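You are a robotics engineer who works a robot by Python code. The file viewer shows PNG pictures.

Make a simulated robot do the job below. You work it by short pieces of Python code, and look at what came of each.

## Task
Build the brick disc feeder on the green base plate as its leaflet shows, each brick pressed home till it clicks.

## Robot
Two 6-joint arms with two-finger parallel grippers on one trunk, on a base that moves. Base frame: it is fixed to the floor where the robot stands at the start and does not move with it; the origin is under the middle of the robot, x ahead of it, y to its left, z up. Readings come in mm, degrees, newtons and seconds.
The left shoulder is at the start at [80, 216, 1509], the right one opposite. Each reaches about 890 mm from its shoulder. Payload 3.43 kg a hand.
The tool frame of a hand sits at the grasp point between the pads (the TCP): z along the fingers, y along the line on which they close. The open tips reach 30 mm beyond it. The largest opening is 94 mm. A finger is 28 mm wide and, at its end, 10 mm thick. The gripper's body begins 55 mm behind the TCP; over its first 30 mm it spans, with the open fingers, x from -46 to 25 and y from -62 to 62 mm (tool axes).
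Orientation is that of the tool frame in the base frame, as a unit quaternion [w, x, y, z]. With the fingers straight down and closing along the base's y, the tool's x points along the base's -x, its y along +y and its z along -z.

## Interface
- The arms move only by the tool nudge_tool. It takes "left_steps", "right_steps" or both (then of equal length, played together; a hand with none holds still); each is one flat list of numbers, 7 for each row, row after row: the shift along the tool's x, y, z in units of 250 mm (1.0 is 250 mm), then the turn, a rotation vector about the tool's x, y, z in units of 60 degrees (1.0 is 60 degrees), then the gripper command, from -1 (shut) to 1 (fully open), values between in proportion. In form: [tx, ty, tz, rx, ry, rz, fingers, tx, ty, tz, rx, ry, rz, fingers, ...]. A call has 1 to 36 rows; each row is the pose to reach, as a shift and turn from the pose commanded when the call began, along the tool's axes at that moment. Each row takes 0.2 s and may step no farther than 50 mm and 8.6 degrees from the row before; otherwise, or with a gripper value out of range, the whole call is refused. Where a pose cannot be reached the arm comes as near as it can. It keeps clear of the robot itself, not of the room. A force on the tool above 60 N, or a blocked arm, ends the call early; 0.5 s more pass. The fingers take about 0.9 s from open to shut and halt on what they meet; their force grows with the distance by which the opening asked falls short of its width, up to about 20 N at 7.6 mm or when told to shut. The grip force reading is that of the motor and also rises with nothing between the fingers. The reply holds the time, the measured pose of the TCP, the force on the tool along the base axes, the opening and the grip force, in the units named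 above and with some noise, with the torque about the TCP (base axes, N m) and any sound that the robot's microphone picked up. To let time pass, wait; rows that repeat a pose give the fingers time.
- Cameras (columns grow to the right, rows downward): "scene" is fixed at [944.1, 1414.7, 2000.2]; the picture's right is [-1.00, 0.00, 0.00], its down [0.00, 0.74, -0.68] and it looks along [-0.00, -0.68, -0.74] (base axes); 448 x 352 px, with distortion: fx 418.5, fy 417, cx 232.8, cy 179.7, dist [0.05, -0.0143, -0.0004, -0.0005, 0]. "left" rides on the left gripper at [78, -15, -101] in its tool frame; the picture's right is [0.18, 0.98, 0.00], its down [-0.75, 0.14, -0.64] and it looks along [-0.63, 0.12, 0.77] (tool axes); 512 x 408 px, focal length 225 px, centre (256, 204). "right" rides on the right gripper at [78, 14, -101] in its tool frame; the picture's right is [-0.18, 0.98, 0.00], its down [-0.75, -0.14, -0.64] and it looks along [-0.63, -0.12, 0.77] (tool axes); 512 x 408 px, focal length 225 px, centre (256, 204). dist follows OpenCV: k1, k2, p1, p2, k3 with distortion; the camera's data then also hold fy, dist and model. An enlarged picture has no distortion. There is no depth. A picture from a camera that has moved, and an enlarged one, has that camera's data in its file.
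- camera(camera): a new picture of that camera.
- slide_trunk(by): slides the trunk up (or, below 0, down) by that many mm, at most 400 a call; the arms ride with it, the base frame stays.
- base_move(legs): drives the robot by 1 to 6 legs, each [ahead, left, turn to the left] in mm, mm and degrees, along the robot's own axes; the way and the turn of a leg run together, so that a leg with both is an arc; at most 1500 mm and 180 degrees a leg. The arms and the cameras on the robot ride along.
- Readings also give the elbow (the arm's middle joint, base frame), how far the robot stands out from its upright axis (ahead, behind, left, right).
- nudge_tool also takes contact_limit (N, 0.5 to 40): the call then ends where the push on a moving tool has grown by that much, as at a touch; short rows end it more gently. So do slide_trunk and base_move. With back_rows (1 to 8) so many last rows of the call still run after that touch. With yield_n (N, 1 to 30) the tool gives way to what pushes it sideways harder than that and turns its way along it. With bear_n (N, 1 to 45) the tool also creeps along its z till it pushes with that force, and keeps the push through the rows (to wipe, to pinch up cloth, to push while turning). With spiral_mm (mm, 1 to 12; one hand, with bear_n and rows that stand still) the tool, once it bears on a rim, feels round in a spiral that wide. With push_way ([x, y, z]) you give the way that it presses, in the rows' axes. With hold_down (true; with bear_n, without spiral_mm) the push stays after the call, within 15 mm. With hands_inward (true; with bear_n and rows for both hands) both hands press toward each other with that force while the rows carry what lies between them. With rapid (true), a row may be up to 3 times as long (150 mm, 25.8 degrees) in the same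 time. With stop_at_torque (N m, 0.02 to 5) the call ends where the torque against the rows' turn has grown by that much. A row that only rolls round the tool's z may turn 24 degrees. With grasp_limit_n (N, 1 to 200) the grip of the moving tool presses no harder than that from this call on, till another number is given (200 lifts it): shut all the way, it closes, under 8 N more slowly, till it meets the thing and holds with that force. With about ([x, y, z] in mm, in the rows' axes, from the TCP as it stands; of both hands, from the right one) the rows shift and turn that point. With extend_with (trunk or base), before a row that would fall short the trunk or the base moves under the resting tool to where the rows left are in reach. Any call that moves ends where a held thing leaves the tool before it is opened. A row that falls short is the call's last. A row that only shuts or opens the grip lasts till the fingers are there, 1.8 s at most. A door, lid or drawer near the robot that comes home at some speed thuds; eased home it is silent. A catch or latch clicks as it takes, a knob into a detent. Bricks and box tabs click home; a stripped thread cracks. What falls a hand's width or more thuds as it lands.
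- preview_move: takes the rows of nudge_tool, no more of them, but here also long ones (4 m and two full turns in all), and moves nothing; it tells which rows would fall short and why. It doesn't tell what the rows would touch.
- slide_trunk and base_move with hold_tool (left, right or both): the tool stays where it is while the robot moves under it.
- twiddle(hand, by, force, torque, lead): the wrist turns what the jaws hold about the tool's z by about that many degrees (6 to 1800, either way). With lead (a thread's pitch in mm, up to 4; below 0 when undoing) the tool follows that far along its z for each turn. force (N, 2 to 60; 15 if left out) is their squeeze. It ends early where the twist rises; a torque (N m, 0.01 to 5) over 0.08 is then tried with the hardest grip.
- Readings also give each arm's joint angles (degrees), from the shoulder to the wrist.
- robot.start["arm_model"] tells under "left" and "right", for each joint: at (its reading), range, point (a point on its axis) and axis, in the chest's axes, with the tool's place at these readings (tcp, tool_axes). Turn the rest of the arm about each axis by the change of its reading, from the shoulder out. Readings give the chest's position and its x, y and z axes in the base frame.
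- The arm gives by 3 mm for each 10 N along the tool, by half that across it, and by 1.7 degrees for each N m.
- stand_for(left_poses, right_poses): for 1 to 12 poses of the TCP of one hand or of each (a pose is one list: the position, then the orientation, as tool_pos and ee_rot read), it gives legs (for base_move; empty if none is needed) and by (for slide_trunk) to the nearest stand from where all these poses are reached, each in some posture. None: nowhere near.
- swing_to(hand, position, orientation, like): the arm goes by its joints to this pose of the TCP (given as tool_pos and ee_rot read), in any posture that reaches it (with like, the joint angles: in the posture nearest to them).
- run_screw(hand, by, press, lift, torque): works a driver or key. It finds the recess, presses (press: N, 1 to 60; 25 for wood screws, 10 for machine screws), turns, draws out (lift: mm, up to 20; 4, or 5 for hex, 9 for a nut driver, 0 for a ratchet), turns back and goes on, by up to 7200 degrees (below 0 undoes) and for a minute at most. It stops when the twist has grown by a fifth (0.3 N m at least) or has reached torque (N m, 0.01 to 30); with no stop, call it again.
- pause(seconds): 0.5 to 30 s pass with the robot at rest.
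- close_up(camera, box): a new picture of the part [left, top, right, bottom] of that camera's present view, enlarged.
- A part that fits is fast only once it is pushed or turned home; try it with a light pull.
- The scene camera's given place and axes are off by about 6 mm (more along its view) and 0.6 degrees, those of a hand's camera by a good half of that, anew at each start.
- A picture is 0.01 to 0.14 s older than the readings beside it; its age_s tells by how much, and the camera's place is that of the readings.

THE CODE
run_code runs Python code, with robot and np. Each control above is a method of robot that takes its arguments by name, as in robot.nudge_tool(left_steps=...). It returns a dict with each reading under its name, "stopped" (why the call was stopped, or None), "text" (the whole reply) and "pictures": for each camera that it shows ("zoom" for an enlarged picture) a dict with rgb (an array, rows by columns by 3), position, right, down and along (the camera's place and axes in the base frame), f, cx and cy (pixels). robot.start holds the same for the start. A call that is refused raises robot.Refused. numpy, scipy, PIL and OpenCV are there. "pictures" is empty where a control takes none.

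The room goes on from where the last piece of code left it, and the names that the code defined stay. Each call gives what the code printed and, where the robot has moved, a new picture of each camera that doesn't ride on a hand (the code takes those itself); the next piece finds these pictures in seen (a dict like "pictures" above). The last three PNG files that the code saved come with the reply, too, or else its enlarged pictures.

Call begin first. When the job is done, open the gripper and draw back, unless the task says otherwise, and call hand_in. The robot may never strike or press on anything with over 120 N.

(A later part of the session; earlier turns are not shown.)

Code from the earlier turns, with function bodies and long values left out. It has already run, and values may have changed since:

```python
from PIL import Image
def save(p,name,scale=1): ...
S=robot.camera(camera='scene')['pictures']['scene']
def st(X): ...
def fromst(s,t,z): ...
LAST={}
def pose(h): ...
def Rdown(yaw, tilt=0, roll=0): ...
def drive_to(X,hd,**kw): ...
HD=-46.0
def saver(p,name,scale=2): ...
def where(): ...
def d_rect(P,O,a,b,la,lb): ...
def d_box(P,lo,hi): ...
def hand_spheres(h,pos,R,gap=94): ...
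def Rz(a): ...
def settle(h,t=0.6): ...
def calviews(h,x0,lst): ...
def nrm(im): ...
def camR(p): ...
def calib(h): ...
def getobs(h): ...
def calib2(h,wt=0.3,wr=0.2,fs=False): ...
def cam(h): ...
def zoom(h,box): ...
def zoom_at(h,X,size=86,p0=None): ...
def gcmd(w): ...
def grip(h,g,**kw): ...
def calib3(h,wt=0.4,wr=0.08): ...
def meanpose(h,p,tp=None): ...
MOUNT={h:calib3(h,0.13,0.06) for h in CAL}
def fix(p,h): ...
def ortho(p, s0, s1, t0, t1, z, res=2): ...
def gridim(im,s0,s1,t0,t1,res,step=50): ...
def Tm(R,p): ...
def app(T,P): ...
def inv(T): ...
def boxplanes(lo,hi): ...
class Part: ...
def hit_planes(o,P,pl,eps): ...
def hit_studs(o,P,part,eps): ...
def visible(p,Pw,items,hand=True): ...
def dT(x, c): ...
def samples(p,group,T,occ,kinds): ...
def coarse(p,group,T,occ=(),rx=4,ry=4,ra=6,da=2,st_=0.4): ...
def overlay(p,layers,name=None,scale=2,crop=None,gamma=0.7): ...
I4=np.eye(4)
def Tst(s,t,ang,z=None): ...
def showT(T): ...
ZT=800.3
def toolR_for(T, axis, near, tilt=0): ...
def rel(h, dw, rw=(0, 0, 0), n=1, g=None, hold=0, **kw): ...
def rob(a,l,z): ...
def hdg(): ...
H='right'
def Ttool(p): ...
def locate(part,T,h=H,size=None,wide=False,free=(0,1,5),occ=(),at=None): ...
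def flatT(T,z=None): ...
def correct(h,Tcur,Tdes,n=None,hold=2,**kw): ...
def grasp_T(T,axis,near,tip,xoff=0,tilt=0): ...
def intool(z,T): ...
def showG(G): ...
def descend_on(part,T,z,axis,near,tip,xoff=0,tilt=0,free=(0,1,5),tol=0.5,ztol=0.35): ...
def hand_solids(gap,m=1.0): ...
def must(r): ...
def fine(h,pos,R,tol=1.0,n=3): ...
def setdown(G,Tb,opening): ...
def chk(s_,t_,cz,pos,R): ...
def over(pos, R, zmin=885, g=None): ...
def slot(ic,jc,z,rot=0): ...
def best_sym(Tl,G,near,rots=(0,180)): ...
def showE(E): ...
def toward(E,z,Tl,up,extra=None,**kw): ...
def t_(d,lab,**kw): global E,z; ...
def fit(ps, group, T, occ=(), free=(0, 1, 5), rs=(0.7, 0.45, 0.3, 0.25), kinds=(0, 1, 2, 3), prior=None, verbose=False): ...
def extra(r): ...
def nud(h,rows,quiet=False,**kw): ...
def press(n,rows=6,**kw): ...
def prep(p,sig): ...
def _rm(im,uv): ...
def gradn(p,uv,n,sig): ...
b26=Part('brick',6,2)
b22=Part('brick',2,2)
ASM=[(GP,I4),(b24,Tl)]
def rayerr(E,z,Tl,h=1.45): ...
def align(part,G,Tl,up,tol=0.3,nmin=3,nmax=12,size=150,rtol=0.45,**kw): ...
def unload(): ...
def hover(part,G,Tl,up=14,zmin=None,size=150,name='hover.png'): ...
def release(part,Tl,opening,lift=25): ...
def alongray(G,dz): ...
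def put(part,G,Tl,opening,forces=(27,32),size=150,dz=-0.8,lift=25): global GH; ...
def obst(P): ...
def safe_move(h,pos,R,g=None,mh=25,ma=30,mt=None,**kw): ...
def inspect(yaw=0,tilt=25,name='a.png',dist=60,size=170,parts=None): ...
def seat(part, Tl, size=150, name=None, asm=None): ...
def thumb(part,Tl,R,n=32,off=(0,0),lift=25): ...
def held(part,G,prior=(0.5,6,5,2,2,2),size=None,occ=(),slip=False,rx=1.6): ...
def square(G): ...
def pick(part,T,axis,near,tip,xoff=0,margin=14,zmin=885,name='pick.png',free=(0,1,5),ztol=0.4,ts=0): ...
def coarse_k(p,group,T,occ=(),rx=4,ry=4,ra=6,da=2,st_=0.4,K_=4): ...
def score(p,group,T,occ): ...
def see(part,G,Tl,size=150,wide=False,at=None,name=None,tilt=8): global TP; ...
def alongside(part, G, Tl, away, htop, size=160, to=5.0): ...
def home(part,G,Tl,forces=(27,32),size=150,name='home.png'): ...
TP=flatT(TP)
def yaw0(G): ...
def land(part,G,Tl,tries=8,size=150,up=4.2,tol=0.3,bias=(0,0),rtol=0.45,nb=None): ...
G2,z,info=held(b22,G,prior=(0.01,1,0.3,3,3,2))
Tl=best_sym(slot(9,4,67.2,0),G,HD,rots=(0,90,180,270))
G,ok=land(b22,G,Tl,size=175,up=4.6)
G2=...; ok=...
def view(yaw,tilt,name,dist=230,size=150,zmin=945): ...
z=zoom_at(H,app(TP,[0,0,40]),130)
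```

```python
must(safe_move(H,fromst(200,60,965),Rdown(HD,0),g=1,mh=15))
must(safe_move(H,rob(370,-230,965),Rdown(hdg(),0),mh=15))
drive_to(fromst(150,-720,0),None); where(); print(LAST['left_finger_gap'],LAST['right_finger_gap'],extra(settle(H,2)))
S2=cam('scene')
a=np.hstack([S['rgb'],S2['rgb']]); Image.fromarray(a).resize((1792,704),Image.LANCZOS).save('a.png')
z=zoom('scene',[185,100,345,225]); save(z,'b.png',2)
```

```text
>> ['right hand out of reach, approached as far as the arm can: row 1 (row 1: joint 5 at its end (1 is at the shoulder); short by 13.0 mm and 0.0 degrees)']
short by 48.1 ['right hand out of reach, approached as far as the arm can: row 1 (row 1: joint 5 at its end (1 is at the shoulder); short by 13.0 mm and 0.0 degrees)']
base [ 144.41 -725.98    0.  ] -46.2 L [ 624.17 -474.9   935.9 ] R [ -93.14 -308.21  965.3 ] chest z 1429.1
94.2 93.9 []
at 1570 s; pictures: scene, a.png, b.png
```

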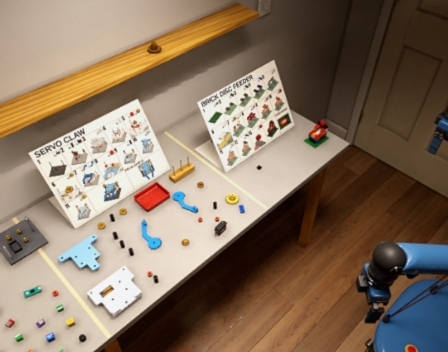

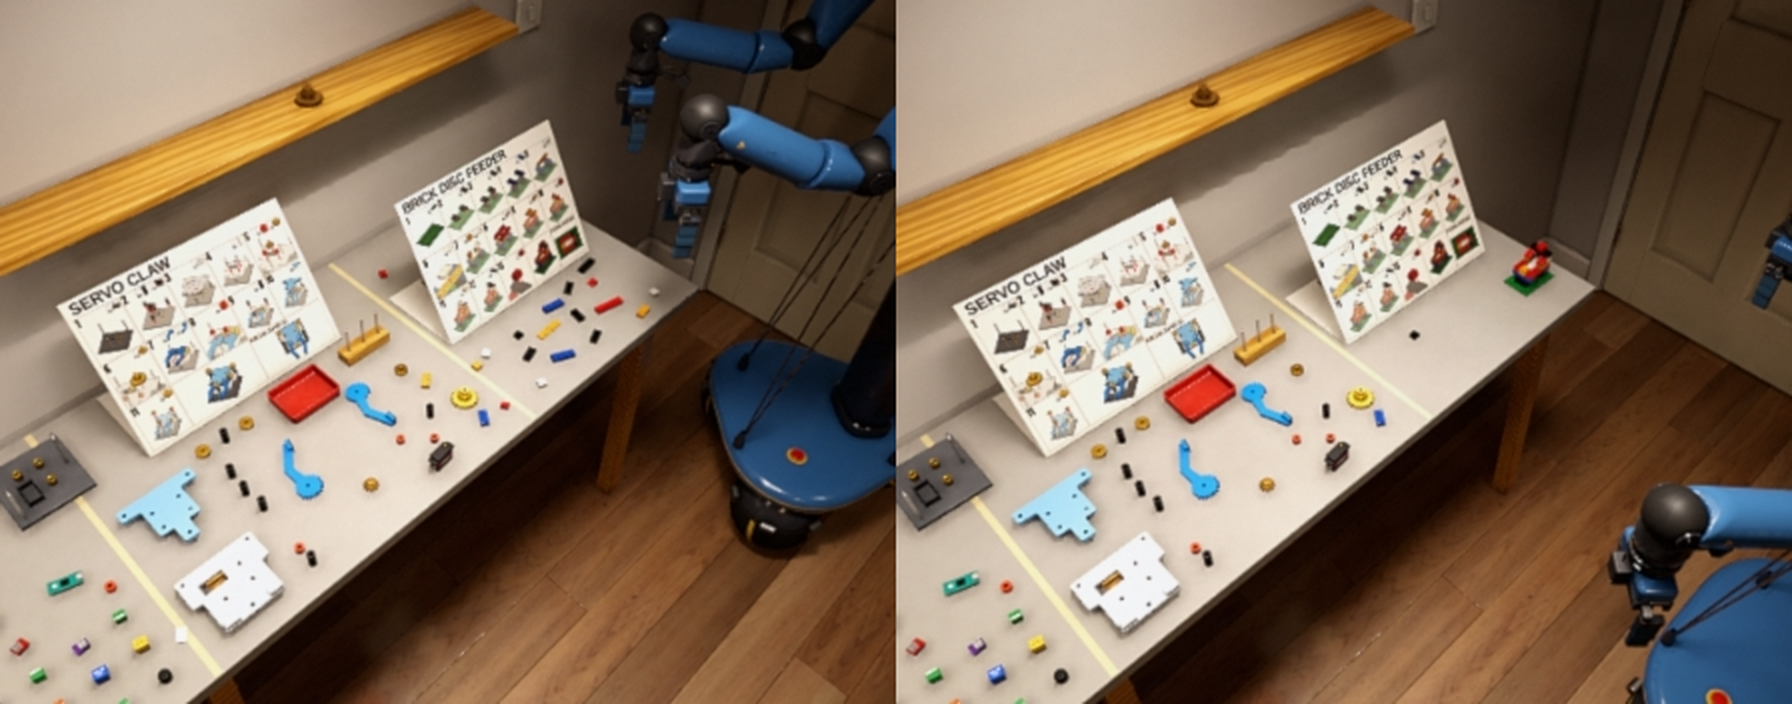

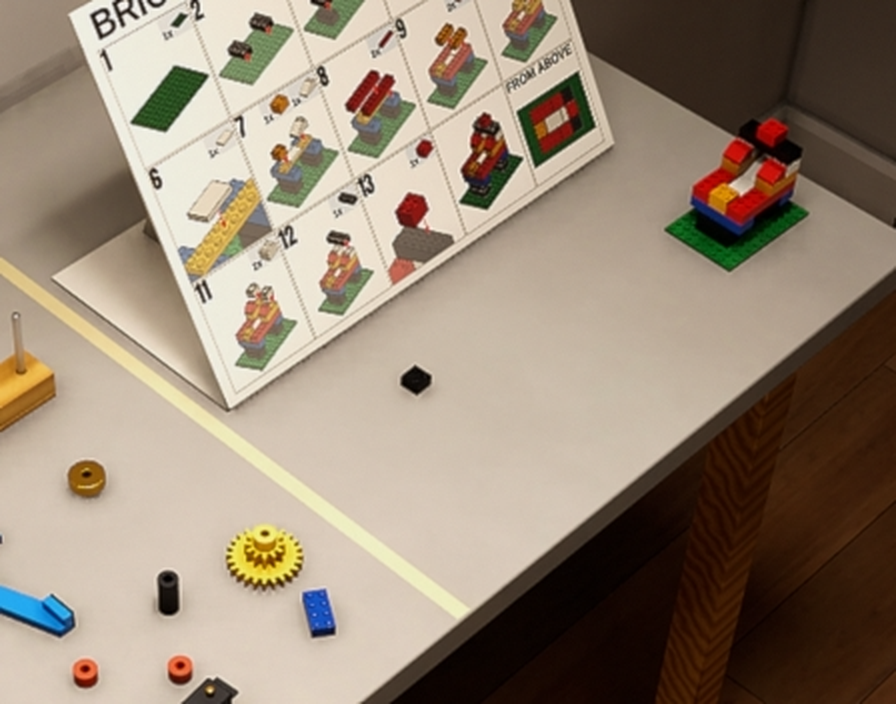

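Request:
hand_in()

```text
Handed in.
```

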